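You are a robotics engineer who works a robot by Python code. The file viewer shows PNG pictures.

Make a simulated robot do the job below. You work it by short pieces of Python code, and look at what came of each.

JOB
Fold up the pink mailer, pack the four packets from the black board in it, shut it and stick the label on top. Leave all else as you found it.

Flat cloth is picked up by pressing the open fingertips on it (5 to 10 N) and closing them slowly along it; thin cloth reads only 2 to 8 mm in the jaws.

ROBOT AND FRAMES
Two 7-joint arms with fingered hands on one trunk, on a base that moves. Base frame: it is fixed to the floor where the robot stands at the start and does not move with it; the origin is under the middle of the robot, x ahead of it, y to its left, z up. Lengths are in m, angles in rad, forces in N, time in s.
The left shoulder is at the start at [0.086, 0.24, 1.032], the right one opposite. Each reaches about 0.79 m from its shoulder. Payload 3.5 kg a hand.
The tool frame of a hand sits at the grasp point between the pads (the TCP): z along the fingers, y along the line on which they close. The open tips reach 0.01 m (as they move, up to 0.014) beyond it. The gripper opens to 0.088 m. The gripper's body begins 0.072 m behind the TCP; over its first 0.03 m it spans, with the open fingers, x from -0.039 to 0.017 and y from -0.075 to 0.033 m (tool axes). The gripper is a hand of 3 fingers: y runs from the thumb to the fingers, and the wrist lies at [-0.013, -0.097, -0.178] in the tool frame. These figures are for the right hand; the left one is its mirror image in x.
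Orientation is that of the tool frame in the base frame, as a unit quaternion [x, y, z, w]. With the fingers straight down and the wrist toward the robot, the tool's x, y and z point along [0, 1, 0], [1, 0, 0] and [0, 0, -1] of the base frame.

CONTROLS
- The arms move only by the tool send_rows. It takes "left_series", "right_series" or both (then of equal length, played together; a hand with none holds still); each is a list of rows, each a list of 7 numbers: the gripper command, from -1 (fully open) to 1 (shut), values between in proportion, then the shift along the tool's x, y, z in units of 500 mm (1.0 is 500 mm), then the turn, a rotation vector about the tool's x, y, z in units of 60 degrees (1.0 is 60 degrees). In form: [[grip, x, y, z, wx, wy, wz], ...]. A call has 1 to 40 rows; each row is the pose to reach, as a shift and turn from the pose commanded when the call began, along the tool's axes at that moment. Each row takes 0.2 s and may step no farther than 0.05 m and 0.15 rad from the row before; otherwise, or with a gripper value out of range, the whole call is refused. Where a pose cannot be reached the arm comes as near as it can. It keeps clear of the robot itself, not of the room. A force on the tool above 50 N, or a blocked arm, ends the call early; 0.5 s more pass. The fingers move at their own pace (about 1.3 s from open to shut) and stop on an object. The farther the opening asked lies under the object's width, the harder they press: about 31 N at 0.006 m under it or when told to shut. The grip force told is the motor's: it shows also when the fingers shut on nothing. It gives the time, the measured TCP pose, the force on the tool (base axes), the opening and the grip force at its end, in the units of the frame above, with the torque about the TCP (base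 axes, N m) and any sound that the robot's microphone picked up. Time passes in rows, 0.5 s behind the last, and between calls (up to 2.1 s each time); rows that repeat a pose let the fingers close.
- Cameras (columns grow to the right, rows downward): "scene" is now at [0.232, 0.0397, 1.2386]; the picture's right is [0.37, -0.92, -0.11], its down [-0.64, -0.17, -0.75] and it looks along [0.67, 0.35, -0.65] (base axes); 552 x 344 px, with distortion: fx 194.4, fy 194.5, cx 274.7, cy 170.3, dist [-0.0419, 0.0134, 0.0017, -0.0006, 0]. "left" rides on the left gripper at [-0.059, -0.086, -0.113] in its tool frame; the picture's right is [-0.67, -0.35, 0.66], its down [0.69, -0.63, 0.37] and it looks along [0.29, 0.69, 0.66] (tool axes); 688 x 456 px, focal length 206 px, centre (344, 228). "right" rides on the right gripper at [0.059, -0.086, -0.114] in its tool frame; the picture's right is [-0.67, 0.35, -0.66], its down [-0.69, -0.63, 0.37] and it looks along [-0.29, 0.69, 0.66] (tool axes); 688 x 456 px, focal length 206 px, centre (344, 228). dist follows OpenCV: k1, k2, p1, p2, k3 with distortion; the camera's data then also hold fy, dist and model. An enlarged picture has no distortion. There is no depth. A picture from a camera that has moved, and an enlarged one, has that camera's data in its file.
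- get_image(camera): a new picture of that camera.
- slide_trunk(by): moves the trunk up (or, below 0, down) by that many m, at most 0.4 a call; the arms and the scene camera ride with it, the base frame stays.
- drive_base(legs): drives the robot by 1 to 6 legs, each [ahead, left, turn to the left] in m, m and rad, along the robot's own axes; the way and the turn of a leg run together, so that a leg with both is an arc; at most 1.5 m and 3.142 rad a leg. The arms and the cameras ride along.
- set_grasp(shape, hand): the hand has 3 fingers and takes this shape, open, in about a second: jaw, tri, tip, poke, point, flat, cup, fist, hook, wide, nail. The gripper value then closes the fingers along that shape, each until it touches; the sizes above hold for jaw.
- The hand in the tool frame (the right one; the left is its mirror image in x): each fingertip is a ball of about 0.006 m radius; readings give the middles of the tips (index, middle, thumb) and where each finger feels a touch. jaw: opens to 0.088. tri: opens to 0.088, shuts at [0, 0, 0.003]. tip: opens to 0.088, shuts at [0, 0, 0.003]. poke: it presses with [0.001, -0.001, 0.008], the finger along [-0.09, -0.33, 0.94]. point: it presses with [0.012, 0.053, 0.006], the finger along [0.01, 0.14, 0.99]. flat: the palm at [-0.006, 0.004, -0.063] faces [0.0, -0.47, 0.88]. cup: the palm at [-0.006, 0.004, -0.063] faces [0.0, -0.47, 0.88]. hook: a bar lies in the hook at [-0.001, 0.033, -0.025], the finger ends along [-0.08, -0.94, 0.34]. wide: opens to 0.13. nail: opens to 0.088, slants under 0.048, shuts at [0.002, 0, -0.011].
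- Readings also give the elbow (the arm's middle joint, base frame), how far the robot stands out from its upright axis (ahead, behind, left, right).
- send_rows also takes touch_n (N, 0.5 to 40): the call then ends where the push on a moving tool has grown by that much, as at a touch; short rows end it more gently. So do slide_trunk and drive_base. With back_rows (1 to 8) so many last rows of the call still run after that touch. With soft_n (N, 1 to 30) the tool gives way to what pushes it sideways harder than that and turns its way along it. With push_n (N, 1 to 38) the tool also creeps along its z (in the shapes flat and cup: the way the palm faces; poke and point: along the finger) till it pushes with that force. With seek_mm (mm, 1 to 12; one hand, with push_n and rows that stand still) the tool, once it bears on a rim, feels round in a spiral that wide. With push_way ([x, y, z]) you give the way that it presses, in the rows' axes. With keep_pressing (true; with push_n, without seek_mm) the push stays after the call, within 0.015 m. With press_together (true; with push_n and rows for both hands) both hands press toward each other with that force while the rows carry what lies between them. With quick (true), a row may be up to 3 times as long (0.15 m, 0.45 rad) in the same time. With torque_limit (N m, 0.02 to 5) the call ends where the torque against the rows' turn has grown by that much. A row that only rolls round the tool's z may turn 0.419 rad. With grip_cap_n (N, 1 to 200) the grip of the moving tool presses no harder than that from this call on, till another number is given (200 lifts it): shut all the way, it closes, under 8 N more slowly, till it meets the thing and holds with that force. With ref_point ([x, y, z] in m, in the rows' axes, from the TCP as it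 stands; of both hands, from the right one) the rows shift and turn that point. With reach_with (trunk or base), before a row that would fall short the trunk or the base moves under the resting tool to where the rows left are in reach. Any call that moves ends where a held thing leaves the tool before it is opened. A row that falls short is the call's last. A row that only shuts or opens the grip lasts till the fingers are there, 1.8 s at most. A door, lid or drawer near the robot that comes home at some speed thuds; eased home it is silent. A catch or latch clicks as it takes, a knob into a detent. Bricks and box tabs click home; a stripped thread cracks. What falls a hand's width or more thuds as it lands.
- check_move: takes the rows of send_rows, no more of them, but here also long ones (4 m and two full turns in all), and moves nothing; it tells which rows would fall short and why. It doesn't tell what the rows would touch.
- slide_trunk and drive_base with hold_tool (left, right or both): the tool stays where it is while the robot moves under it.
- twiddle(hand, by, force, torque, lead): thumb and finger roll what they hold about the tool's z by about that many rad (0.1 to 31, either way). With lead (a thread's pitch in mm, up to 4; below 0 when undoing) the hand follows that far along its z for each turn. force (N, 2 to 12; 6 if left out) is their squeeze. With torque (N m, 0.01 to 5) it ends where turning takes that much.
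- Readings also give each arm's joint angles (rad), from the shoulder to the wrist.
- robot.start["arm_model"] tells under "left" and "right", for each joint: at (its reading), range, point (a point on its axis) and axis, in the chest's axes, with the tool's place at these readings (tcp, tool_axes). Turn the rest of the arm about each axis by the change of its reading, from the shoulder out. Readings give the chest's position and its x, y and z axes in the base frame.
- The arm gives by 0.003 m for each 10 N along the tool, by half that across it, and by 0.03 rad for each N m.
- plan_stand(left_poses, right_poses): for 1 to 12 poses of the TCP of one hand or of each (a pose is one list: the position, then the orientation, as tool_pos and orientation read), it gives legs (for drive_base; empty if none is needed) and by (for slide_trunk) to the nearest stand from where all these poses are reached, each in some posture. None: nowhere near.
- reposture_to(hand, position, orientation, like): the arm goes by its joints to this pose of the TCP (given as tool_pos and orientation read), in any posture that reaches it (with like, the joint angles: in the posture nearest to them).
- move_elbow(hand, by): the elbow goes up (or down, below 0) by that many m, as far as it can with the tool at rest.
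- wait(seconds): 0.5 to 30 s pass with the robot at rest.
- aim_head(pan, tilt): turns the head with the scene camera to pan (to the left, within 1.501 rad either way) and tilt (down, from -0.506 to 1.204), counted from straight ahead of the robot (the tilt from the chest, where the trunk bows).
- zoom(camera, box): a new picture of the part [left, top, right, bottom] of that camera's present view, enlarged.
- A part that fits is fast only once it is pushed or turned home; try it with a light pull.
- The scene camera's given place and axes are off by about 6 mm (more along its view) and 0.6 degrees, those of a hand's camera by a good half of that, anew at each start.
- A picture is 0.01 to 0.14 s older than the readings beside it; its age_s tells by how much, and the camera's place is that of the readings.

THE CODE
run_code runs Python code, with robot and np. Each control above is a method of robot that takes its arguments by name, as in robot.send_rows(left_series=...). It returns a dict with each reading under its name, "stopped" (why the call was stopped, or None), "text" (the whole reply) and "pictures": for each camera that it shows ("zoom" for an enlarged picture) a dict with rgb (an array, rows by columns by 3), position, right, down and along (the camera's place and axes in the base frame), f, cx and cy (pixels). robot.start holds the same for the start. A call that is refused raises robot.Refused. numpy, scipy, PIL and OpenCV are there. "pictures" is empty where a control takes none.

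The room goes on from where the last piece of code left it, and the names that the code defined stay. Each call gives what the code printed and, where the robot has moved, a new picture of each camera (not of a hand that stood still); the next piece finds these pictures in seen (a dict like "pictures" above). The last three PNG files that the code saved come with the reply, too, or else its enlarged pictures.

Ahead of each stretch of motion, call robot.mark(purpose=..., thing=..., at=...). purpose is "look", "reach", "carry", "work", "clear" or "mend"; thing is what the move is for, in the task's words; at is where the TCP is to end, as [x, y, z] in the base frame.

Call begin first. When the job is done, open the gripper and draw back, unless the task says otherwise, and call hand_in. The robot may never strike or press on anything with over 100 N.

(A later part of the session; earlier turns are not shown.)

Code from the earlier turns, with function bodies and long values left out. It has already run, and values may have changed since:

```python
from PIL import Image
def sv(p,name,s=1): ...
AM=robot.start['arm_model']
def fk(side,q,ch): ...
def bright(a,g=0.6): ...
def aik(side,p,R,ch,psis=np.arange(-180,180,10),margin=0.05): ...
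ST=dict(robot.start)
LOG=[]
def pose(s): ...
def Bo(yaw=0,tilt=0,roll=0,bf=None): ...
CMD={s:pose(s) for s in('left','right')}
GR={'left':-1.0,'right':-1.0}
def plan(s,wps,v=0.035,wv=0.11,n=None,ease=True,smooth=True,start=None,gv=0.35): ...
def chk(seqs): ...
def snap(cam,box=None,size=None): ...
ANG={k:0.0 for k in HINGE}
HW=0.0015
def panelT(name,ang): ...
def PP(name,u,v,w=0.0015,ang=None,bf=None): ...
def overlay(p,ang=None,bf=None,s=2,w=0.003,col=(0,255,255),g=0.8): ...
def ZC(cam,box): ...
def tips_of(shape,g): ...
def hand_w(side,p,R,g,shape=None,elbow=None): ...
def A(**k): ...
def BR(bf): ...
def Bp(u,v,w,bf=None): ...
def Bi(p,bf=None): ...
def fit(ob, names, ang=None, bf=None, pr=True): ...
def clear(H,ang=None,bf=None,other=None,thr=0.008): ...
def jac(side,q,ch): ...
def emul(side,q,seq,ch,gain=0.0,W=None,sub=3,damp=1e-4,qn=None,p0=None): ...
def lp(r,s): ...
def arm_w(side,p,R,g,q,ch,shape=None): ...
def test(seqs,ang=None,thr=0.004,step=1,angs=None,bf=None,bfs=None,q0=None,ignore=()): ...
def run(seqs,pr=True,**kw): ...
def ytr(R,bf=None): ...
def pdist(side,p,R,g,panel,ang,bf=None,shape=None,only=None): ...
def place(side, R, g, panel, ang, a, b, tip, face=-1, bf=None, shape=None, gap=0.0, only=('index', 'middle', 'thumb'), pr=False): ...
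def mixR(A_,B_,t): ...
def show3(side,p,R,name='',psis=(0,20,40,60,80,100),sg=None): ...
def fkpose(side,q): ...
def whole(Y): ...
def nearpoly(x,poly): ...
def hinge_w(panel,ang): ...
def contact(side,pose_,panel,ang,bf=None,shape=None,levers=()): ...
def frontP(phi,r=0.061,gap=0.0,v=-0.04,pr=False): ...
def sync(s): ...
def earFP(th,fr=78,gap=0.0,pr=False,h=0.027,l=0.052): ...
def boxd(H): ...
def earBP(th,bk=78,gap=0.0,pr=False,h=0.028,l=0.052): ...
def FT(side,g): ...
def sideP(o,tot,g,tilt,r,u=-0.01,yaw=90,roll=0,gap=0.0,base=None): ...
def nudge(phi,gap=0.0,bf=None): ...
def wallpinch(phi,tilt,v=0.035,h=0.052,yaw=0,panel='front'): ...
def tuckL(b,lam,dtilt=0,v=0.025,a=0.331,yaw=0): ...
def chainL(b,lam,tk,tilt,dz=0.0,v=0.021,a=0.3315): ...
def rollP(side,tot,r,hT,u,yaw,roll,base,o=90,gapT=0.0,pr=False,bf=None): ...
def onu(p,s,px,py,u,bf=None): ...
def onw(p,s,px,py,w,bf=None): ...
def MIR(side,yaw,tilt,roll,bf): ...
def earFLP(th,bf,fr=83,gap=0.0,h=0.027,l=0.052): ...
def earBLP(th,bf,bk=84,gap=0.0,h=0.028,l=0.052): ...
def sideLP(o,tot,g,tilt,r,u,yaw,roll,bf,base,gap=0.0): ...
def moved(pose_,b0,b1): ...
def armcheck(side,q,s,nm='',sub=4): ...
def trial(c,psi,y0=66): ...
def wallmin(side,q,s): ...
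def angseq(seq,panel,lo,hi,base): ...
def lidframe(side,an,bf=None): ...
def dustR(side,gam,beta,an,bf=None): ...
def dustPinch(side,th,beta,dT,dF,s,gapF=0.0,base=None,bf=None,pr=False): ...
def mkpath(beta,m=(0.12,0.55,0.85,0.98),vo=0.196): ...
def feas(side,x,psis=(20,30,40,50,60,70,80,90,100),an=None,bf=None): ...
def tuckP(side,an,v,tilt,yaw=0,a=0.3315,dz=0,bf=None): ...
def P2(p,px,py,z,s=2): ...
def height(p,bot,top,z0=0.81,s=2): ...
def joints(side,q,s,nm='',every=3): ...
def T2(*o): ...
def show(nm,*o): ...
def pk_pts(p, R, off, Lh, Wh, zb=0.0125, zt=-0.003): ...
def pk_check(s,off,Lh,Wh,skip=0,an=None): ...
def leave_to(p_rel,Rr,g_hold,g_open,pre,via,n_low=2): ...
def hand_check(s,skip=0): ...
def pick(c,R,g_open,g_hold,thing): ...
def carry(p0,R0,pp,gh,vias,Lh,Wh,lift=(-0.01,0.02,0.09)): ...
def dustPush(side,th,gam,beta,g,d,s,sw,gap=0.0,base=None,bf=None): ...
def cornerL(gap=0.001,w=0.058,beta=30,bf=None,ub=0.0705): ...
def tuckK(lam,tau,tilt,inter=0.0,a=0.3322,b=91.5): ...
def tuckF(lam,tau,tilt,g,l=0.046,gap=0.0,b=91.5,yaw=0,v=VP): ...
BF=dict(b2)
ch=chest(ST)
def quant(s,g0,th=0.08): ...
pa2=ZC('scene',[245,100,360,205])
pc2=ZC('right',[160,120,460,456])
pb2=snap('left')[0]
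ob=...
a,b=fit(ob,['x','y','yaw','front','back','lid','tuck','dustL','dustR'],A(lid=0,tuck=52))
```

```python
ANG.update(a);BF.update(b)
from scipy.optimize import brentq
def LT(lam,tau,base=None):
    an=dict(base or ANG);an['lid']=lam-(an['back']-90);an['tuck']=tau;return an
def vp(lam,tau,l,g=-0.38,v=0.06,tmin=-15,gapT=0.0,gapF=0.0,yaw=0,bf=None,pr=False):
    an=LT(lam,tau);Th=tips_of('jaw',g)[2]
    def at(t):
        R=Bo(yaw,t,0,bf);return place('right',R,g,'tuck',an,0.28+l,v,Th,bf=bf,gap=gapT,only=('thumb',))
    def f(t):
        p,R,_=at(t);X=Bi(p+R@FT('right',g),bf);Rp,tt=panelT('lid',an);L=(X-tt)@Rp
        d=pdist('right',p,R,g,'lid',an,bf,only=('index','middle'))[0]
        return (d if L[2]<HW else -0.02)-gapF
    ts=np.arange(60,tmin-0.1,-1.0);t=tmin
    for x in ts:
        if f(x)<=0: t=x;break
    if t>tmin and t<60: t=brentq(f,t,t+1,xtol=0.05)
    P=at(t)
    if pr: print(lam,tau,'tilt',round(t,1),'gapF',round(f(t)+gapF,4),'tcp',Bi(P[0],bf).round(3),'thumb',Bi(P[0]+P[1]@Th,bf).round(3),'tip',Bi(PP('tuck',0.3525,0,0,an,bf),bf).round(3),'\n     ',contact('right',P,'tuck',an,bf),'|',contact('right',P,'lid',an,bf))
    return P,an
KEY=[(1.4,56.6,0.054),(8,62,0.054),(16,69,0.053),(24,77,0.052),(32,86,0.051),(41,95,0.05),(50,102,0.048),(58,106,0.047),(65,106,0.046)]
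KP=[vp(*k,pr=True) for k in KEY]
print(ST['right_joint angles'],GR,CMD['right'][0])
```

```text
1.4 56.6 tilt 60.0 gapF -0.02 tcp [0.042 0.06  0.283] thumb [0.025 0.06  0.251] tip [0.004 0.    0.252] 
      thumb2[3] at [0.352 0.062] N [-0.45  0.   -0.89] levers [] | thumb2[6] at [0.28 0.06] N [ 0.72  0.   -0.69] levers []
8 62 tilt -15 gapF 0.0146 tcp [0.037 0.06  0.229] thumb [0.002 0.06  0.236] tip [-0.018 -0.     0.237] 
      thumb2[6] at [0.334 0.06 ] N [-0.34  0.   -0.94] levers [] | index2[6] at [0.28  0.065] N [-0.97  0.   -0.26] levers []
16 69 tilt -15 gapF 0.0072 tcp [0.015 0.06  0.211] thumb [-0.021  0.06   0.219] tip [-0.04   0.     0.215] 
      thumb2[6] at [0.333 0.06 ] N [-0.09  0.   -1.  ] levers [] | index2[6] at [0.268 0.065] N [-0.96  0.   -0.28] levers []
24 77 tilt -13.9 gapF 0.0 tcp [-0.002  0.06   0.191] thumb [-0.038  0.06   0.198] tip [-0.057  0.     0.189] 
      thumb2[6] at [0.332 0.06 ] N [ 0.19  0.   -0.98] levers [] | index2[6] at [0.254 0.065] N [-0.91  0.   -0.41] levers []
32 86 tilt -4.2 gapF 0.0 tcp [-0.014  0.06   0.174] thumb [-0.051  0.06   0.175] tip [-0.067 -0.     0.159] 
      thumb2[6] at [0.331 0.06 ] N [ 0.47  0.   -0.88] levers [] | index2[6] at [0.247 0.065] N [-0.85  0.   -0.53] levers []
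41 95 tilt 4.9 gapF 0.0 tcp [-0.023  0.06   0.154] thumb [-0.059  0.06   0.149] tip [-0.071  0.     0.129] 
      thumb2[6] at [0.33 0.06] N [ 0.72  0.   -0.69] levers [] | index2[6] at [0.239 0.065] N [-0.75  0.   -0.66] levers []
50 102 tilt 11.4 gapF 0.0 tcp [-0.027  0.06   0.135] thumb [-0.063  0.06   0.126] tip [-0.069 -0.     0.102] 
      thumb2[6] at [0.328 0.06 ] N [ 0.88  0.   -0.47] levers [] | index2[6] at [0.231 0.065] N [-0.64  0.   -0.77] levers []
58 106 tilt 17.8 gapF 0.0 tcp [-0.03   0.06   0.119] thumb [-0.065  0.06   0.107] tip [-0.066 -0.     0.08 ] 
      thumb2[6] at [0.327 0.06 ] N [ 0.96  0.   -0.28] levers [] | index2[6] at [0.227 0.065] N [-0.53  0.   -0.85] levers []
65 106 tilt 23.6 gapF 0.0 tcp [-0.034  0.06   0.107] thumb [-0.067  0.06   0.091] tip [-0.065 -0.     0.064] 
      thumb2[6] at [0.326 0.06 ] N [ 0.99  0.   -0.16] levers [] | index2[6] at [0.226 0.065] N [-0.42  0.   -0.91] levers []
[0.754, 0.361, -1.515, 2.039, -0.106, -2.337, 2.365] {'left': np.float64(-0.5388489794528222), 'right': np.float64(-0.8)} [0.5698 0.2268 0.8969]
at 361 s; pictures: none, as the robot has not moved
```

```python
G=-0.32
def vp0(lam,tau,l,t,g=G,v=0.06,gap=0.0,bf=None):
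    an=LT(lam,tau);return place('right',Bo(0,t,0,bf),g,'tuck',an,0.28+l,v,tips_of('jaw',g)[2],bf=bf,gap=gap,only=('thumb',)),an
KEY=[(16,69,0.053),(24,77,0.052),(32,86,0.051),(41,96,0.05),(49,103,0.048)]
KP=[vp0(1.4,56.6,0.053,-12),vp0(8,62,0.053,-14)]+[vp(*k,g=G,tmin=-14,pr=True) for k in KEY]
p0=KP[0][0][0];print(Bi(p0).round(3),contact('right',KP[0][0],'tuck',KP[0][1]))
up=[(Bp(-0.085,0.06,0.20),Bo(0,33,0),-0.6),(Bp(-0.045,0.06,0.275),Bo(0,10,0),-0.45),(Bp(0.02,0.06,0.283),Bo(0,-6,0),G),(p0+Bp(0.0,0,0.012)-Bp(0,0,0),Bo(0,-12,0),G)]
s1=quant(plan('right',up,v=0.035,wv=0.11),GR['right'])
Q=test({'right':s1},ang=ANG,thr=0.012)
q=joints('right',ST['right_joint angles'],s1,'up')
s2=plan('right',[k[0] for k in KP],v=0.012,wv=0.05,start=s1[-1][:2],ease=False)
s2=[(p,R,G) for p,R,g in s2]
q2=joints('right',q,s2,'close')
for P,an in KP: print(round(an['lid']),{k:v for k,v in clear(hand_w('right',*P),an,other=arm_w('left',*CMD['left'],GR['left'],np.array(ST['left_joint angles']),ch),thr=0.008).items()})
print('left on back wall',pdist('left',*pose('left'),GR['left'],'back',ANG),contact('left',(*pose('left'),GR['left']),'back',ANG))
print(Q['right'].round(2)[::2])
```

```text
16 69 tilt -14 gapF 0.0056 tcp [0.014 0.06  0.212] thumb [-0.021  0.06   0.219] tip [-0.04   0.     0.215] 
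      thumb2[6] at [0.333 0.06 ] N [-0.09  0.   -1.  ] levers [] | index2[6] at [0.27  0.065] N [-0.96  0.   -0.28] levers []
24 77 tilt -11.2 gapF 0.0 tcp [-0.003  0.06   0.193] thumb [-0.038  0.06   0.198] tip [-0.057  0.     0.189] 
      thumb2[6] at [0.332 0.06 ] N [ 0.19  0.   -0.98] levers [] | index2[6] at [0.258 0.065] N [-0.91  0.   -0.41] levers []
32 86 tilt -1.3 gapF 0.0 tcp [-0.015  0.06   0.176] thumb [-0.051  0.06   0.175] tip [-0.067 -0.     0.159] 
      thumb2[6] at [0.331 0.06 ] N [ 0.47  0.   -0.88] levers [] | index2[6] at [0.252 0.065] N [-0.85  0.   -0.53] levers []
41 96 tilt 7.9 gapF 0.0 tcp [-0.024  0.06   0.155] thumb [-0.059  0.06   0.148] tip [-0.07   0.     0.128] 
      thumb2[6] at [0.33 0.06] N [ 0.73  0.   -0.68] levers [] | index2[6] at [0.243 0.065] N [-0.75  0.   -0.66] levers []
49 103 tilt 12.9 gapF 0.0 tcp [-0.027  0.06   0.137] thumb [-0.061  0.06   0.128] tip [-0.068  0.     0.103] 
      thumb2[6] at [0.328 0.06 ] N [ 0.88  0.   -0.47] levers [] | index2[6] at [0.234 0.065] N [-0.66  0.   -0.75] levers []
[0.059 0.06  0.241] thumb2[6] at [0.333 0.06 ] N [-0.53  0.   -0.85] levers []
near: {'r:thumb2-tuck': (10, 12)}
  right n 13 end q [ 1.23 -0.37  0.21  1.48  0.73 -2.78  1.42] elbow [0.51 0.11 1.04] limit margin 0.0 j 2 max dq 0.2 elb zmin 0.92
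up n 13 end [ 1.23 -0.34  0.18  1.45  0.76 -2.76  1.44] elb [0.51 0.11 1.04] margin 0.0 j 2 dq 0.19 {'dispenser': 29, 'label': 48, 'board': 37, 'card': 308}
close n 17 end [ 0.66  0.06 -0.7   2.03  0.53 -2.3   1.65] elb [ 0.51 -0.04  0.91] margin 0.0 j 2 dq 0.08 {'dispenser': 86, 'label': 113, 'board': 47, 'card': 308}
1 {'thumb2-tuck': 0}
8 {'thumb2-tuck': 0}
16 {'index2-lid': 6, 'middle2-lid': 6, 'thumb2-tuck': 0}
24 {'index2-lid': 0, 'middle2-lid': 0, 'thumb2-tuck': 0}
32 {'index2-lid': 0, 'middle2-lid': 0, 'thumb2-tuck': 0}
41 {'index2-lid': 0, 'middle2-lid': 0, 'thumb2-tuck': 0}
49 {'index2-lid': 0, 'middle2-lid': 0, 'thumb2-tuck': 0}
left on back wall (np.float64(-0.002112687071368967), 'index2') index2[6] at [0.129 0.081] N [-1.    0.   -0.01] levers []
[[ 0.76  0.36 -1.47  2.09 -0.05 -2.35  2.32]
 [ 0.73  0.26 -1.2   2.28  0.23 -2.46  2.07]
 [ 0.7   0.01 -0.87  2.31  0.5  -2.67  1.84]
 [ 0.76 -0.32 -0.51  2.2   0.65 -2.86  1.64]
 [ 0.94 -0.4  -0.14  1.99  0.63 -2.86  1.47]
 [ 1.21 -0.4   0.21  1.68  0.66 -2.86  1.42]
 [ 1.23 -0.37  0.21  1.48  0.73 -2.78  1.42]]
at 361 s; pictures: none, as the robot has not moved
```

```python
print(np.round(AM['right']['range'],2).tolist())
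ps=(-20,0,20,40,60,80,100,120)
show3('right',*CMD['right'],'now',ps)
for nm,(p,R,g) in [('w1',up[0]),('w2',up[1]),('w3',up[2]),('k0',KP[0][0]),('k2',KP[2][0]),('k4',KP[4][0]),('k6',KP[6][0])]:
    show3('right',p,R,nm,ps,sg=-1)
r=robot.check_move(right_series=rows('right',s1+s2)) if 'rows' in globals() else None
```

```text
[[-1.15, 2.97], [-0.4, 2.57], [-2.57, 2.57], [0.03, 2.51], [-2.86, 2.86], [-2.86, 2.86], [-3.0, 3.0]]
now
    -20 [-0.17 -0.09 -0.84  2.   -1.3  -0.89  1.39] elbow [ 0.29 -0.13  0.87]
    -20 [-0.17 -0.09 -0.84  2.    1.37  0.89 -2.22] elbow [ 0.29 -0.13  0.87]
    0 [ 0.06  0.09 -0.97  2.   -1.03 -1.25  1.54] elbow [ 0.37 -0.15  0.86]
    0 [ 0.06  0.09 -0.97  2.    1.41  1.25 -2.29] elbow [ 0.37 -0.15  0.86]
    20 [ 0.31  0.23 -1.13  2.   -0.75 -1.62  1.76] elbow [ 0.45 -0.15  0.87]
    20 [ 0.31  0.23 -1.13  2.    1.43  1.62 -2.35] elbow [ 0.45 -0.15  0.87]
    40 [ 0.58  0.33 -1.33  2.   -0.4  -1.99  2.06] elbow [ 0.52 -0.13  0.9 ]
    40 [ 0.58  0.33 -1.33  2.    1.42  1.99 -2.4 ] elbow [ 0.52 -0.13  0.9 ]
    60 [ 0.86  0.37 -1.54  2.    0.05 -2.39  2.48] elbow [ 0.58 -0.09  0.95]
    60 [ 0.86  0.37 -1.54  2.    1.39  2.39 -2.47] elbow [ 0.58 -0.09  0.95]
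w1
    0 [ 0.3  -0.19 -0.83  2.26 -0.3  -1.88  1.11] elbow [ 0.38 -0.04  0.88]
    20 [ 0.56  0.01 -0.89  2.26  0.05 -2.23  1.52] elbow [ 0.47 -0.05  0.9 ]
    40 [ 0.81  0.19 -1.01  2.26  0.54 -2.61  2.07] elbow [ 0.55 -0.05  0.94]
    100 [ 1.69  0.47 -1.56  2.26  1.63 -2.79 -2.98] elbow [ 0.64 -0.01  1.17]
w2
    80 [ 1.58  0.55 -1.    2.03  1.8  -2.51  2.57] elbow [ 0.65 -0.05  1.16]
    100 [ 1.85  0.67 -1.28  2.03  1.74 -2.09  2.48] elbow [ 0.65 -0.06  1.24]
    120 [ 2.16  0.71 -1.6   2.03  1.72 -1.71  2.42] elbow [ 0.62 -0.06  1.32]
w3
    60 [ 1.48  0.39 -0.71  1.58  1.82 -2.54  2.17] elbow [ 0.64 -0.02  1.13]
    80 [ 1.67  0.55 -0.99  1.58  1.84 -2.17  2.06] elbow [ 0.65 -0.04  1.19]
    100 [ 1.9   0.65 -1.31  1.58  1.9  -1.82  1.97] elbow [ 0.64 -0.05  1.25]
    120 [ 2.15  0.67 -1.66  1.58  2.   -1.49  1.86] elbow [ 0.62 -0.05  1.31]
k0
    0 [ 1.27 -0.22  0.07  1.33  0.89 -2.67  1.51] elbow [0.53 0.08 1.04]
    20 [ 1.29 -0.01 -0.2   1.33  1.29 -2.7   1.77] elbow [0.57 0.05 1.05]
    40 [ 1.36  0.19 -0.47  1.33  1.51 -2.53  1.86] elbow [0.61 0.02 1.08]
    60 [ 1.48  0.36 -0.74  1.33  1.65 -2.27  1.86] elbow [ 0.63 -0.01  1.12]
    80 [ 1.64  0.5  -1.05  1.33  1.77 -1.99  1.81] elbow [ 0.65 -0.02  1.17]
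    100 [ 1.84  0.57 -1.37  1.33  1.9  -1.7   1.74] elbow [ 0.64 -0.03  1.23]
    120 [ 2.06  0.58 -1.71  1.33  2.06 -1.42  1.64] elbow [ 0.62 -0.03  1.28]
k2
    40 [ 1.24  0.2  -0.52  1.54  1.72 -2.75  2.15] elbow [0.6  0.   1.05]
    60 [ 1.38  0.39 -0.77  1.54  1.75 -2.39  2.06] elbow [ 0.64 -0.02  1.1 ]
    80 [ 1.57  0.53 -1.06  1.54  1.81 -2.05  1.99] elbow [ 0.65 -0.04  1.16]
    100 [ 1.8   0.61 -1.38  1.54  1.89 -1.72  1.91] elbow [ 0.65 -0.05  1.22]
    120 [ 2.05  0.62 -1.72  1.54  2.01 -1.4   1.8 ] elbow [ 0.63 -0.04  1.28]
k4
    0 [ 0.78 -0.28 -0.28  1.84  0.63 -2.55  1.43] elbow [0.46 0.04 0.94]
    20 [ 0.89 -0.03 -0.45  1.84  1.1  -2.72  1.87] elbow [0.53 0.   0.96]
    40 [ 1.03  0.21 -0.64  1.84  1.37 -2.64  2.12] elbow [ 0.59 -0.03  0.99]
    60 [ 1.22  0.4  -0.86  1.84  1.48 -2.39  2.2 ] elbow [ 0.63 -0.05  1.05]
    80 [ 1.45  0.55 -1.13  1.84  1.53 -2.09  2.23] elbow [ 0.65 -0.06  1.12]
    100 [ 1.72  0.63 -1.43  1.84  1.57 -1.76  2.24] elbow [ 0.66 -0.06  1.2 ]
    120 [ 2.01  0.63 -1.74  1.84  1.61 -1.43  2.23] elbow [ 0.63 -0.04  1.27]
k6
    0 [ 0.49 -0.22 -0.51  1.99  0.13 -2.04  1.17] elbow [ 0.42 -0.01  0.9 ]
    20 [ 0.66  0.02 -0.65  1.99  0.48 -2.24  1.56] elbow [ 0.5  -0.04  0.91]
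    40 [ 0.85  0.23 -0.81  1.99  0.8  -2.34  1.93] elbow [ 0.57 -0.06  0.95]
    60 [ 1.08  0.4  -1.02  1.99  1.04 -2.31  2.22] elbow [ 0.62 -0.07  1.01]
    80 [ 1.34  0.52 -1.26  1.99  1.19 -2.16  2.41] elbow [ 0.65 -0.06  1.09]
    100 [ 1.63  0.57 -1.54  1.99  1.26 -1.93  2.54] elbow [ 0.65 -0.05  1.16]
    120 [ 1.92  0.54 -1.81  1.99  1.3  -1.66  2.64] elbow [ 0.63 -0.02  1.24]
at 361 s; pictures: none, as the robot has not moved
```

```python
chk({'right':s1+s2})
qR=np.array(ST['right_joint angles'])
HL=arm_w('left',*CMD['left'],GR['left'],np.array(ST['left_joint angles']),ch)
def jpath(side,q0,q1,g,ang=None,other=None,n=12,thr=0.03):
    for t in np.linspace(0,1,n):
        q=q0+(q1-q0)*t;p,R,_,_=jac(side,q,ch);H=arm_w(side,p,R,g,q,ch);c=clear(H,ang,other=other,thr=thr)
        z=BR(BF).T@R[:,2];y=BR(BF).T@R[:,1]
        print(round(t,2),Bi(p).round(3),'z',z.round(2),'y',y.round(2),sorted(c.items(),key=lambda x:x[1])[:3],boxd(H)['dispenser'])
for tgt in (up[1],up[2]):
    o=aik('right',tgt[0],tgt[1],ch,(85,),margin=0.0);q1=[q for a_,q,e in o if q[5]<0][0];print(q1.round(2))
    jpath('right',qR,q1,-0.8,ANG,HL)
print([ (i,l['text'][:100]) for i,l in enumerate(LOG) if 'posture' in l['text']][:5])
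```

```text
check: 30 right hand would fall short: row 7, 8, 9, 10, 11, 12, 13, 14, 15, 16, 17, 18, 19, 20, 21, 22, 23, 24 (row 7: the arm would meet the robot's body; short by 0.013 m and 0.052 rad; another posture of the arm reaches the last pose; with reach_with the robot looks for a place from which the rows are in reach)
right fingertips at the last pose, as now bent (base frame): [[0.656, 0.279, 0.944], [0.663, 0.267, 0.945], [0.578, 0.236, 0.925]]
[ 1.64  0.59 -1.06  2.03  1.77 -2.4   2.54]
0.0 [-0.091  0.054  0.1  ] z [ 0.8   0.01 -0.6 ] y [0.6  0.01 0.8 ] [] 29
0.09 [-0.066  0.053  0.103] z [ 0.76 -0.01 -0.65] y [0.65 0.01 0.76] [('thumb2-front', 13)] 20
0.18 [-0.044  0.052  0.11 ] z [ 0.71 -0.03 -0.7 ] y [0.7  0.01 0.71] [('thumb2-front', -7), ('thumb1-front', 26)] 23
0.27 [-0.025  0.051  0.12 ] z [ 0.66 -0.05 -0.75] y [0.75 0.01 0.66] [('thumb2-front', 12)] 38
0.36 [-0.01   0.051  0.134] z [ 0.61 -0.06 -0.79] y [ 0.79 -0.    0.61] [] 61
0.45 [0.002 0.051 0.15 ] z [ 0.55 -0.06 -0.83] y [ 0.83 -0.01  0.55] [('index2-lid', 18), ('middle2-lid', 18), ('middle1-tuck', 20)] 88
0.55 [0.009 0.053 0.169] z [ 0.49 -0.06 -0.87] y [ 0.87 -0.02  0.5 ] [('middle1-tuck', 0), ('middle2-tuck', 0), ('index1-tuck', 4)] 117
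0.64 [0.012 0.055 0.19 ] z [ 0.43 -0.05 -0.9 ] y [ 0.9  -0.03  0.43] [('index2-tuck', -8), ('middle2-tuck', -8), ('palm-tuck', -4)] 145
0.73 [0.01  0.058 0.214] z [ 0.37 -0.04 -0.93] y [ 0.93 -0.03  0.37] [('index2-tuck', -1), ('middle2-tuck', -1), ('index2-lid', 12)] 172
0.82 [0.004 0.061 0.239] z [ 0.31 -0.03 -0.95] y [ 0.95 -0.03  0.31] [('index2-tuck', 15), ('middle2-tuck', 15)] 199
0.91 [-0.008  0.064  0.266] z [ 0.24 -0.01 -0.97] y [ 0.97 -0.02  0.24] [('index2-tuck', 29), ('middle2-tuck', 30)] 227
1.0 [-0.023  0.068  0.293] z [ 0.17 -0.   -0.98] y [ 0.98 -0.    0.17] [] 254
[ 1.72  0.59 -1.07  1.58  1.85 -2.08  2.04]
0.0 [-0.091  0.054  0.1  ] z [ 0.8   0.01 -0.6 ] y [0.6  0.01 0.8 ] [] 29
0.09 [-0.058  0.051  0.093] z [ 0.75 -0.06 -0.66] y [0.66 0.05 0.75] [('thumb2-front', 6), ('thumb1-front', 27)] 19
0.18 [-0.027  0.046  0.091] z [ 0.69 -0.12 -0.71] y [0.72 0.08 0.69] [('thumb2-front', -9), ('thumb1-front', 1)] 24
0.27 [0.001 0.04  0.095] z [ 0.62 -0.18 -0.76] y [0.78 0.09 0.62] [('thumb1-front', 17), ('thumb2-front', 17), ('middle2-lid', 21)] 42
0.36 [0.025 0.034 0.104] z [ 0.54 -0.22 -0.81] y [0.84 0.08 0.54] [('index2-lid', -5), ('middle2-lid', -5), ('index1-lid', 10)] 68
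0.45 [0.044 0.03  0.118] z [ 0.46 -0.25 -0.85] y [0.89 0.05 0.46] [('index1-lid', -9), ('middle1-lid', -9), ('index2-lid', -5)] 98
0.55 [0.059 0.028 0.138] z [ 0.37 -0.25 -0.9 ] y [0.93 0.02 0.37] [('index1-lid', -9), ('middle1-lid', -8), ('middle1-tuck', -4)] 130
0.64 [0.067 0.03  0.162] z [ 0.27 -0.24 -0.93] y [ 0.96 -0.01  0.28] [('palm-tuck', -14), ('thumb1-tuck', -3), ('palm-lid', 3)] 160
0.73 [0.07  0.034 0.19 ] z [ 0.18 -0.2  -0.96] y [ 0.98 -0.03  0.19] [('thumb1-tuck', -12), ('thumb2-tuck', 6), ('palm-tuck', 17)] 190
0.82 [0.067 0.043 0.223] z [ 0.08 -0.15 -0.99] y [ 1.   -0.04  0.09] [('thumb2-tuck', -8), ('thumb1-tuck', 4)] 220
0.91 [0.057 0.054 0.261] z [-0.01 -0.08 -1.  ] y [ 1.   -0.03 -0.01] [('thumb2-tuck', 5)] 249
1.0 [0.042 0.068 0.302] z [-0.1  -0.   -0.99] y [ 0.99 -0.   -0.1 ] [] 273
[]
at 361 s; pictures: scene
```

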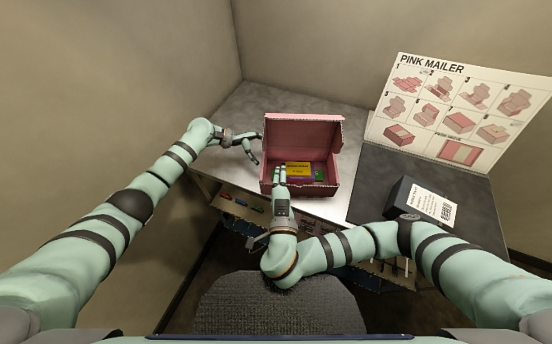

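```python
lo,hi=np.array(AM['right']['range']).T
res=[]
for yaw1 in(0,15,30,45):
  for roll in(-20,0,20):
    for v1 in(0.06,0.0):
      for t1 in(33,15):
        up_=[(Bp(-0.085,(v1+0.06)/2,0.19),Bo(yaw1,t1,roll),-0.6),(Bp(-0.045,v1,0.275),Bo(yaw1,5,roll),-0.45),(Bp(0.02,(v1+0.06)/2,0.283),Bo(yaw1/2,-6,roll/2),G),up[3]]
        s=plan('right',up_,v=0.035,wv=0.11);s=s+s2
        Q=emul('right',qR,s,ch,sub=2);m=np.minimum(Q-lo,hi-Q);E=np.array([fk('right',q,ch)[2][3] for q in Q])
        res.append((round(m.min(),2),yaw1,roll,v1,t1,m.min(0).argmin()+1,Q[len(s)-len(s2)].round(2),E[len(s)-len(s2)].round(2)))
for r_ in sorted(res,key=lambda x:-x[0])[:12]: print(r_)
for nm,(p,R) in [('m1',(Bp(-0.07,0.06,0.17),Bo(0,15,0))),('m2',(Bp(-0.07,0.06,0.19),Bo(15,20,0))),('m3',(Bp(-0.07,0.06,0.22),Bo(25,20,0)))]: show3('right',p,R,nm,(20,40,60,80,100),sg=-1)
```

```text
(np.float64(0.12), 30, 0, 0.06, 15, np.int64(4), array([ 1.56,  0.52, -1.  ,  1.47,  1.77, -2.07,  1.92]), array([ 0.67, -0.02,  1.17]))
(np.float64(0.11), 45, -20, 0.06, 15, np.int64(4), array([ 1.68,  0.59, -1.19,  1.48,  1.82, -1.88,  1.88]), array([ 0.67, -0.03,  1.21]))
(np.float64(0.1), 15, 20, 0.06, 15, np.int64(4), array([ 1.5 ,  0.47, -0.89,  1.47,  1.74, -2.18,  1.94]), array([ 0.66, -0.02,  1.15]))
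(np.float64(0.1), 30, 20, 0.06, 15, np.int64(4), array([ 1.83,  0.63, -1.42,  1.48,  1.88, -1.66,  1.83]), array([ 0.66, -0.03,  1.25]))
(np.float64(0.1), 45, 0, 0.06, 15, np.int64(4), array([ 1.93,  0.64, -1.55,  1.48,  1.92, -1.53,  1.79]), array([ 0.66, -0.03,  1.27]))
(np.float64(0.07), 30, -20, 0.06, 33, np.int64(4), array([ 1.4 ,  0.38, -0.72,  1.47,  1.69, -2.37,  1.97]), array([ 0.65, -0.  ,  1.12]))
(np.float64(0.06), 30, 0, 0.0, 15, np.int64(4), array([ 1.64,  0.57, -1.12,  1.48,  1.8 , -1.94,  1.89]), array([ 0.67, -0.03,  1.2 ]))
(np.float64(0.06), 45, 0, 0.0, 15, np.int64(4), array([ 1.99,  0.63, -1.65,  1.48,  1.96, -1.44,  1.76]), array([ 0.65, -0.03,  1.29]))
(np.float64(0.06), 45, 20, 0.06, 15, np.int64(7), array([ 2.24,  0.57, -2.02,  1.48,  2.13, -1.11,  1.61]), array([ 0.61, -0.01,  1.35]))
(np.float64(0.05), 30, 20, 0.0, 15, np.int64(4), array([ 1.9 ,  0.64, -1.52,  1.48,  1.91, -1.56,  1.8 ]), array([ 0.66, -0.03,  1.27]))
(np.float64(0.05), 45, -20, 0.0, 15, np.int64(4), array([ 1.76,  0.61, -1.31,  1.48,  1.85, -1.76,  1.85]), array([ 0.67, -0.03,  1.23]))
(np.float64(0.05), 45, 0, 0.06, 33, np.int64(4), array([ 2.17,  0.59, -1.92,  1.48,  2.07, -1.2 ,  1.66]), array([ 0.62, -0.01,  1.33]))
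m1
    20 [ 0.66 -0.01 -0.72  2.15  0.6  -2.54  1.74] elbow [ 0.49 -0.03  0.91]
    40 [ 0.87  0.2  -0.85  2.15  1.07 -2.75  2.25] elbow [ 0.56 -0.05  0.95]
    60 [ 1.11  0.38 -1.03  2.15  1.35 -2.72  2.58] elbow [ 0.62 -0.05  1.02]
    80 [ 1.39  0.5  -1.25  2.15  1.43 -2.48  2.7 ] elbow [ 0.65 -0.05  1.1 ]
    100 [ 1.69  0.56 -1.5   2.15  1.45 -2.17  2.76] elbow [ 0.65 -0.04  1.18]
m2
    20 [ 0.61  0.06 -0.66  2.28  0.56 -2.23  1.35] elbow [ 0.5  -0.06  0.91]
    40 [ 0.82  0.29 -0.79  2.28  0.82 -2.31  1.73] elbow [ 0.57 -0.08  0.95]
    60 [ 1.06  0.48 -0.98  2.28  1.   -2.27  2.04] elbow [ 0.63 -0.09  1.02]
    80 [ 1.34  0.63 -1.21  2.28  1.11 -2.12  2.26] elbow [ 0.66 -0.09  1.1 ]
    100 [ 1.67  0.7  -1.49  2.28  1.15 -1.91  2.44] elbow [ 0.66 -0.08  1.19]
m3
    20 [ 0.68  0.07 -0.54  2.32  0.79 -2.25  1.24] elbow [ 0.51 -0.05  0.92]
    40 [ 0.86  0.32 -0.67  2.32  0.96 -2.21  1.54] elbow [ 0.58 -0.08  0.96]
    60 [ 1.08  0.55 -0.86  2.32  1.05 -2.07  1.78] elbow [ 0.64 -0.1   1.03]
    80 [ 1.35  0.72 -1.11  2.32  1.09 -1.88  1.98] elbow [ 0.67 -0.11  1.11]
    100 [ 1.69  0.82 -1.42  2.32  1.08 -1.65  2.15] elbow [ 0.67 -0.11  1.2 ]
at 361 s; pictures: none, as the robot has not moved
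```

```python
up=[(Bp(-0.075,0.06,0.19),Bo(28,17,0),-0.6),(Bp(-0.04,0.06,0.277),Bo(30,4,0),-0.45),(Bp(0.022,0.06,0.281),Bo(14,-7,0),G),(p0+np.array([0,0,0.012]),Bo(0,-12,0),G)]
s1=quant(plan('right',up,v=0.035,wv=0.12),GR['right'])
Q=test({'right':s1},ang=ANG,thr=0.015)
q=joints('right',qR,s1,'up');q2=joints('right',q,s2,'close')
r=chk({'right':s1+s2});print([round(x[2],2) for x in s1])
```

```text
near: {'r:thumb2-tuck': (10, 15)}
  right n 16 end q [ 1.57  0.53 -0.97  1.5   1.8  -2.12  1.95] elbow [ 0.67 -0.02  1.17] limit margin 0.12 j 4 max dq 0.27 elb zmin 0.94
up n 16 end [ 1.58  0.53 -1.    1.47  1.79 -2.08  1.92] elb [ 0.67 -0.02  1.18] margin 0.14 j 4 dq 0.26 {'dispenser': 18, 'label': 31, 'board': 39, 'card': 196}
close n 17 end [ 1.36  0.54 -1.34  2.06  1.21 -2.19  2.52] elb [ 0.67 -0.05  1.1 ] margin 0.46 j 4 dq 0.07 {'dispenser': 156, 'label': 159, 'board': 215, 'card': 199}
check: 33 every row is in reach
right fingertips at the last pose, as now bent (base frame): [[0.656, 0.279, 0.944], [0.663, 0.267, 0.945], [0.578, 0.236, 0.925]]
[np.float64(-0.8), np.float64(-0.8), np.float64(-0.8), np.float64(-0.7), np.float64(-0.7), np.float64(-0.7), np.float64(-0.61), np.float64(-0.61), np.float64(-0.51), np.float64(-0.51), np.float64(-0.41), np.float64(-0.41), np.float64(-0.32), np.float64(-0.32), np.float64(-0.32), np.float64(-0.32)]
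at 361 s; pictures: scene
```

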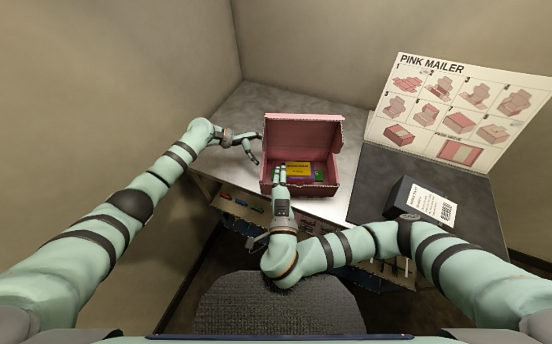

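```python
for first in [(Bp(-0.09,0.058,0.15),Bo(3,38,0),-0.7),(Bp(-0.08,0.058,0.15),Bo(0,35,0),-0.7),(Bp(-0.085,0.058,0.16),Bo(6,35,0),-0.7)]:
    up=[first,(Bp(-0.07,0.06,0.215),Bo(28,16,0),-0.6),(Bp(-0.035,0.06,0.279),Bo(32,3,0),-0.45),(Bp(0.022,0.06,0.281),Bo(14,-7,0),G),(p0+np.array([0,0,0.012]),Bo(0,-12,0),G)]
    s1=quant(plan('right',up,v=0.035,wv=0.12),GR['right'])
    Q=emul('right',qR,s1,ch,sub=3);print([boxd(arm_w('right',*x,qq,ch))['dispenser'] for x,qq in zip(s1,Q)],np.minimum(Q-lo,hi-Q).min().round(2),Q[-1].round(2))
Q=test({'right':s1},ang=ANG,thr=0.015);r=chk({'right':s1+s2})
```

```text
[28, 30, 36, 29, 27, 29, 39, 57, 95, 131, 148, 165, 182, 189, 189, 188] 0.12 [ 1.44  0.4  -0.74  1.46  1.72 -2.36  1.98]
[28, 31, 39, 39, 31, 28, 30, 38, 55, 95, 124, 142, 159, 175, 182, 182, 182] 0.15 [ 1.41  0.37 -0.7   1.46  1.71 -2.41  1.99]
[27, 25, 27, 28, 27, 31, 43, 61, 100, 134, 151, 168, 184, 191, 191, 190] 0.13 [ 1.44  0.4  -0.75  1.46  1.73 -2.35  1.97]
near: {'r:middle2-tuck': (13, 8), 'r:thumb2-tuck': (10, 15)}
  right n 16 end q [ 1.42  0.39 -0.72  1.49  1.75 -2.41  2.01] elbow [ 0.66 -0.01  1.12] limit margin 0.11 j 4 max dq 0.32 elb zmin 0.93
check: 33 every row is in reach
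right fingertips at the last pose, as now bent (base frame): [[0.656, 0.279, 0.944], [0.663, 0.267, 0.945], [0.578, 0.236, 0.925]]
at 361 s; pictures: scene
```

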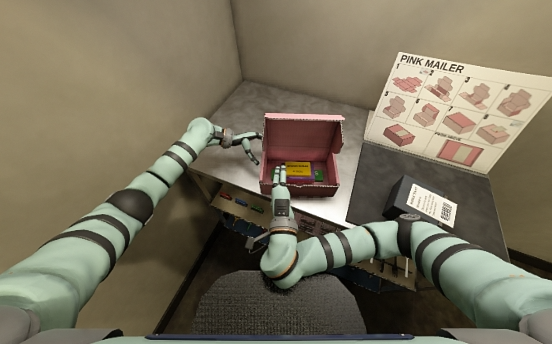

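```python
up=[(Bp(-0.085,0.058,0.152),Bo(1,36,0),-0.7),(Bp(-0.075,0.06,0.22),Bo(29,16,0),-0.6),(Bp(-0.04,0.06,0.285),Bo(35,3,0),-0.45),(Bp(0.022,0.06,0.283),Bo(15,-7,0),G),(p0+np.array([0,0,0.012]),Bo(0,-12,0),G)]
s1=quant(plan('right',up,v=0.035,wv=0.11),GR['right'])
Q=emul('right',qR,s1,ch,sub=3);print([boxd(arm_w('right',*x,qq,ch))['dispenser'] for x,qq in zip(s1,Q)],np.minimum(Q-lo,hi-Q).min().round(2),Q[-1].round(2))
Q=test({'right':s1},ang=ANG,thr=0.015);r=chk({'right':s1+s2})
assert 'every row' in r['text']
robot.mark(purpose='reach',thing='lid of the pink mailer',at=[float(x) for x in s1[-1][0]])
r=run({'right':s1})
pa=ZC('scene',[205,80,385,210]);pb=snap('left')[0];pc=snap('right')[0]
sv(pa,'a.png',2);sv(pc,'c.png',2);sv(pb,'b.png',2)
```

```text
[28, 31, 38, 38, 32, 28, 29, 36, 49, 85, 122, 137, 152, 166, 180, 184, 184, 184] 0.13 [ 1.42  0.38 -0.71  1.46  1.72 -2.4   1.98]
near: {'r:thumb2-tuck': (10, 17)}
  right n 18 end q [ 1.4   0.36 -0.68  1.49  1.74 -2.47  2.02] elbow [ 0.65 -0.    1.11] limit margin 0.11 j 4 max dq 0.32 elb zmin 0.93
check: 35 every row is in reach
right fingertips at the last pose, as now bent (base frame): [[0.656, 0.279, 0.944], [0.663, 0.267, 0.945], [0.578, 0.236, 0.925]]
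t 364.6 stopped: None
  left [0.6647, 0.3294, 0.8588] F [0.2, 0.1, -0.5] M [0.02, 0.02, 0.02] w 0.067 0.0 elb [0.3165, 0.4553, 0.9818] q [0.86, 0.44, -0.55, 1.0, 2.26, -1.35, 0.16]
  right [0.6944, 0.2928, 1.0529] F [0.0, 0.5, 0.1] M [0.01, -0.02, 0.02] w 0.0588 0.0 elb [0.6541, -0.0039, 1.1218] q [1.41, 0.38, -0.71, 1.5, 1.75, -2.44, 2.03]
  | right joints allow a turn about the tool's z of: [1.222, -2.094]
  | stops so far: 1
at 365 s; pictures: scene, right, a.png, c.png, b.png
```

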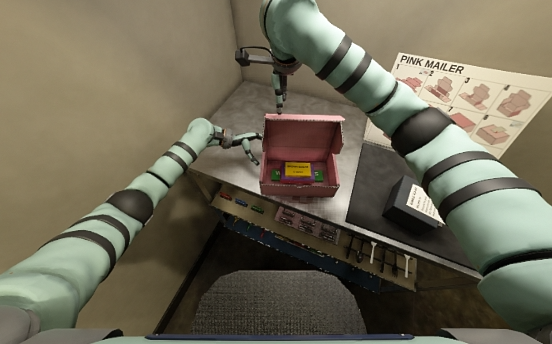

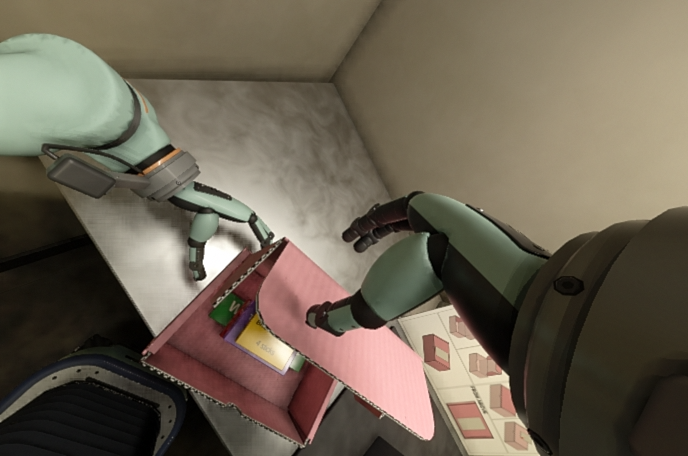

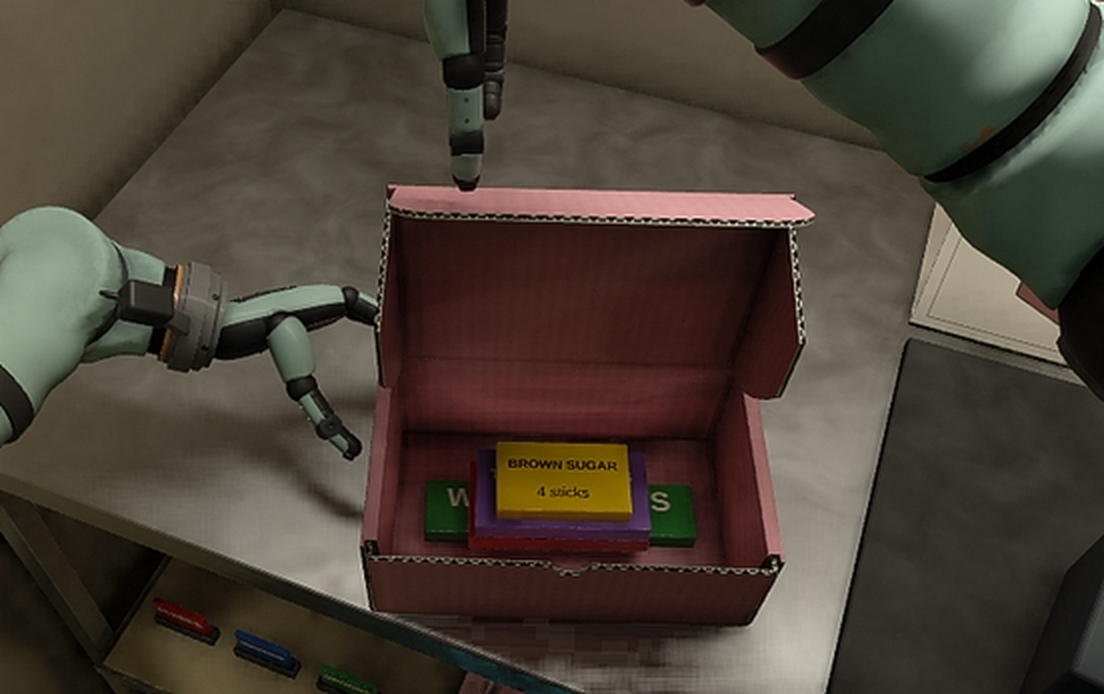

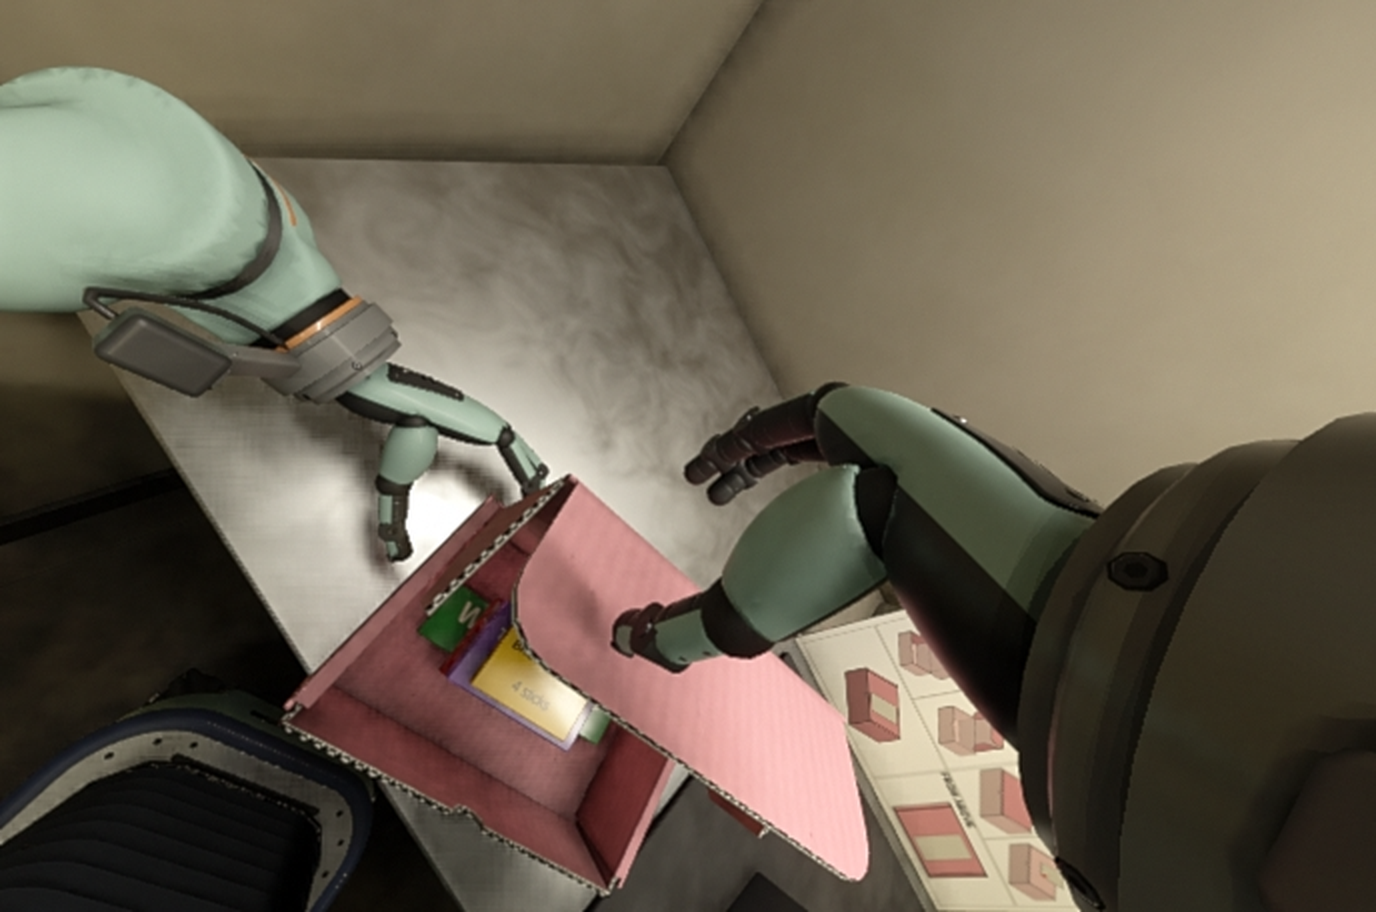

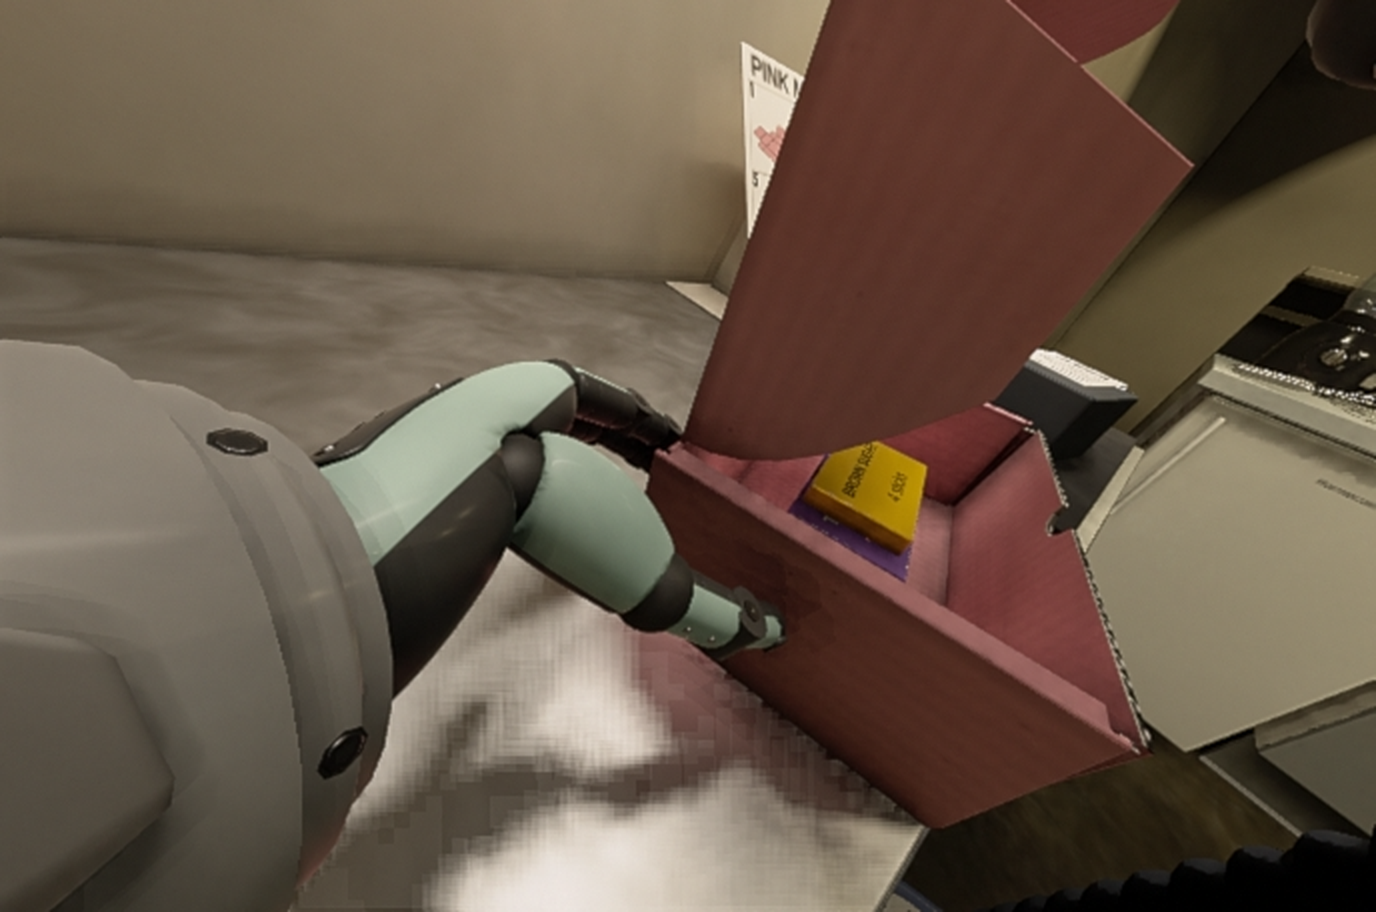

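```python
ob=[(pc,2,'lid',0.28,0.102,0.0,571,477),(pc,2,'dustL',0.25,0.1705,0.0015,428,613),(pc,2,'front',-0.147,0.114,0.0015,284,720),(pc,2,'front',-0.147,-0.114,0.0015,604,893),(pc,2,'dustR',0.25,-0.1705,0.0015,763,834),(pc,2,'tuck',0.3525,0.075,0.0,520,643),
(pa,2,'lid',0.28,0.102,0.0,389,186),(pa,2,'lid',0.28,-0.102,0.0,795,195),(pa,2,'front',-0.147,0.114,0.0015,364,556),(pa,2,'front',-0.147,-0.114,0.0015,783,572),(pa,2,'front',-0.069,0.114,0,372,611),(pa,2,'front',-0.069,-0.114,0,751,626),
(pb,2,'dustL',0.25,0.1705,0.0015,1192,165),(pb,2,'front',-0.147,0.114,0.0015,1148,748)]
a,b=fit(ob,['x','y','yaw','front','back','lid','tuck','dustL','dustR'])
print(pdist('right',*pose('right'),GR['right'],'tuck',a,b),contact('right',(*pose('right'),GR['right']),'tuck',a,b))
s2=[(p,R,G) for p,R,g in plan('right',[k[0] for k in KP[:6]],v=0.007,wv=0.05,ease=False)]
print(len(s2))
robot.mark(purpose='work',thing='lid of the pink mailer (shut it)',at=[float(x) for x in s2[-1][0]])
r=run({'right':s2},touch_n=11)
pa=ZC('scene',[205,80,385,210]);pb=snap('left')[0];pc=snap('right')[0]
sv(pa,'a.png',2);sv(pc,'c.png',2);sv(pb,'b.png',2)
```

```text
{'front': 84.4, 'back': 93.2, 'lid': -2.0, 'tuck': 70.9, 'dustL': 88.1, 'dustR': 85.2} {'c': array([0.6724, 0.2121, 0.8   ]), 'yaw': np.float64(25.5341)} res mm [ 1.8  1.2  5.4 11.8  0.6 13.8  3.6  3.3  0.3  2.1  1.5  0.6  0.7  4.2]
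(np.float64(0.023496842364841675), 'thumb2') thumb2[6] at [0.334 0.064] N [-0.31  0.   -0.95] levers []
20
t 370.3 stopped: None
  left [0.6645, 0.3293, 0.8588] F [0.5, 0.7, 0.5] M [0.01, 0.02, 0.02] w 0.067 0.0 elb [0.3176, 0.457, 0.9799] q [0.86, 0.44, -0.55, 1.0, 2.26, -1.35, 0.16]
  right [0.6217, 0.257, 0.9566] F [-0.7, 0.4, 3.0] M [-0.06, 0.06, -0.03] w 0.0586 0.1 elb [0.6438, -0.0505, 1.0345] q [1.13, 0.43, -1.0, 2.05, 1.3, -2.45, 2.37]
  | left_touch: [[-0.0073, 0.0357, 0.0059], -, -]
  | right_touch: [-, -, [0.0001, -0.0332, 0.0063]]
  | right joints allow a turn about the tool's z of: [0.175, -5.76]
  | stops so far: 1
at 370 s; pictures: scene, right, a.png, c.png, b.png
```

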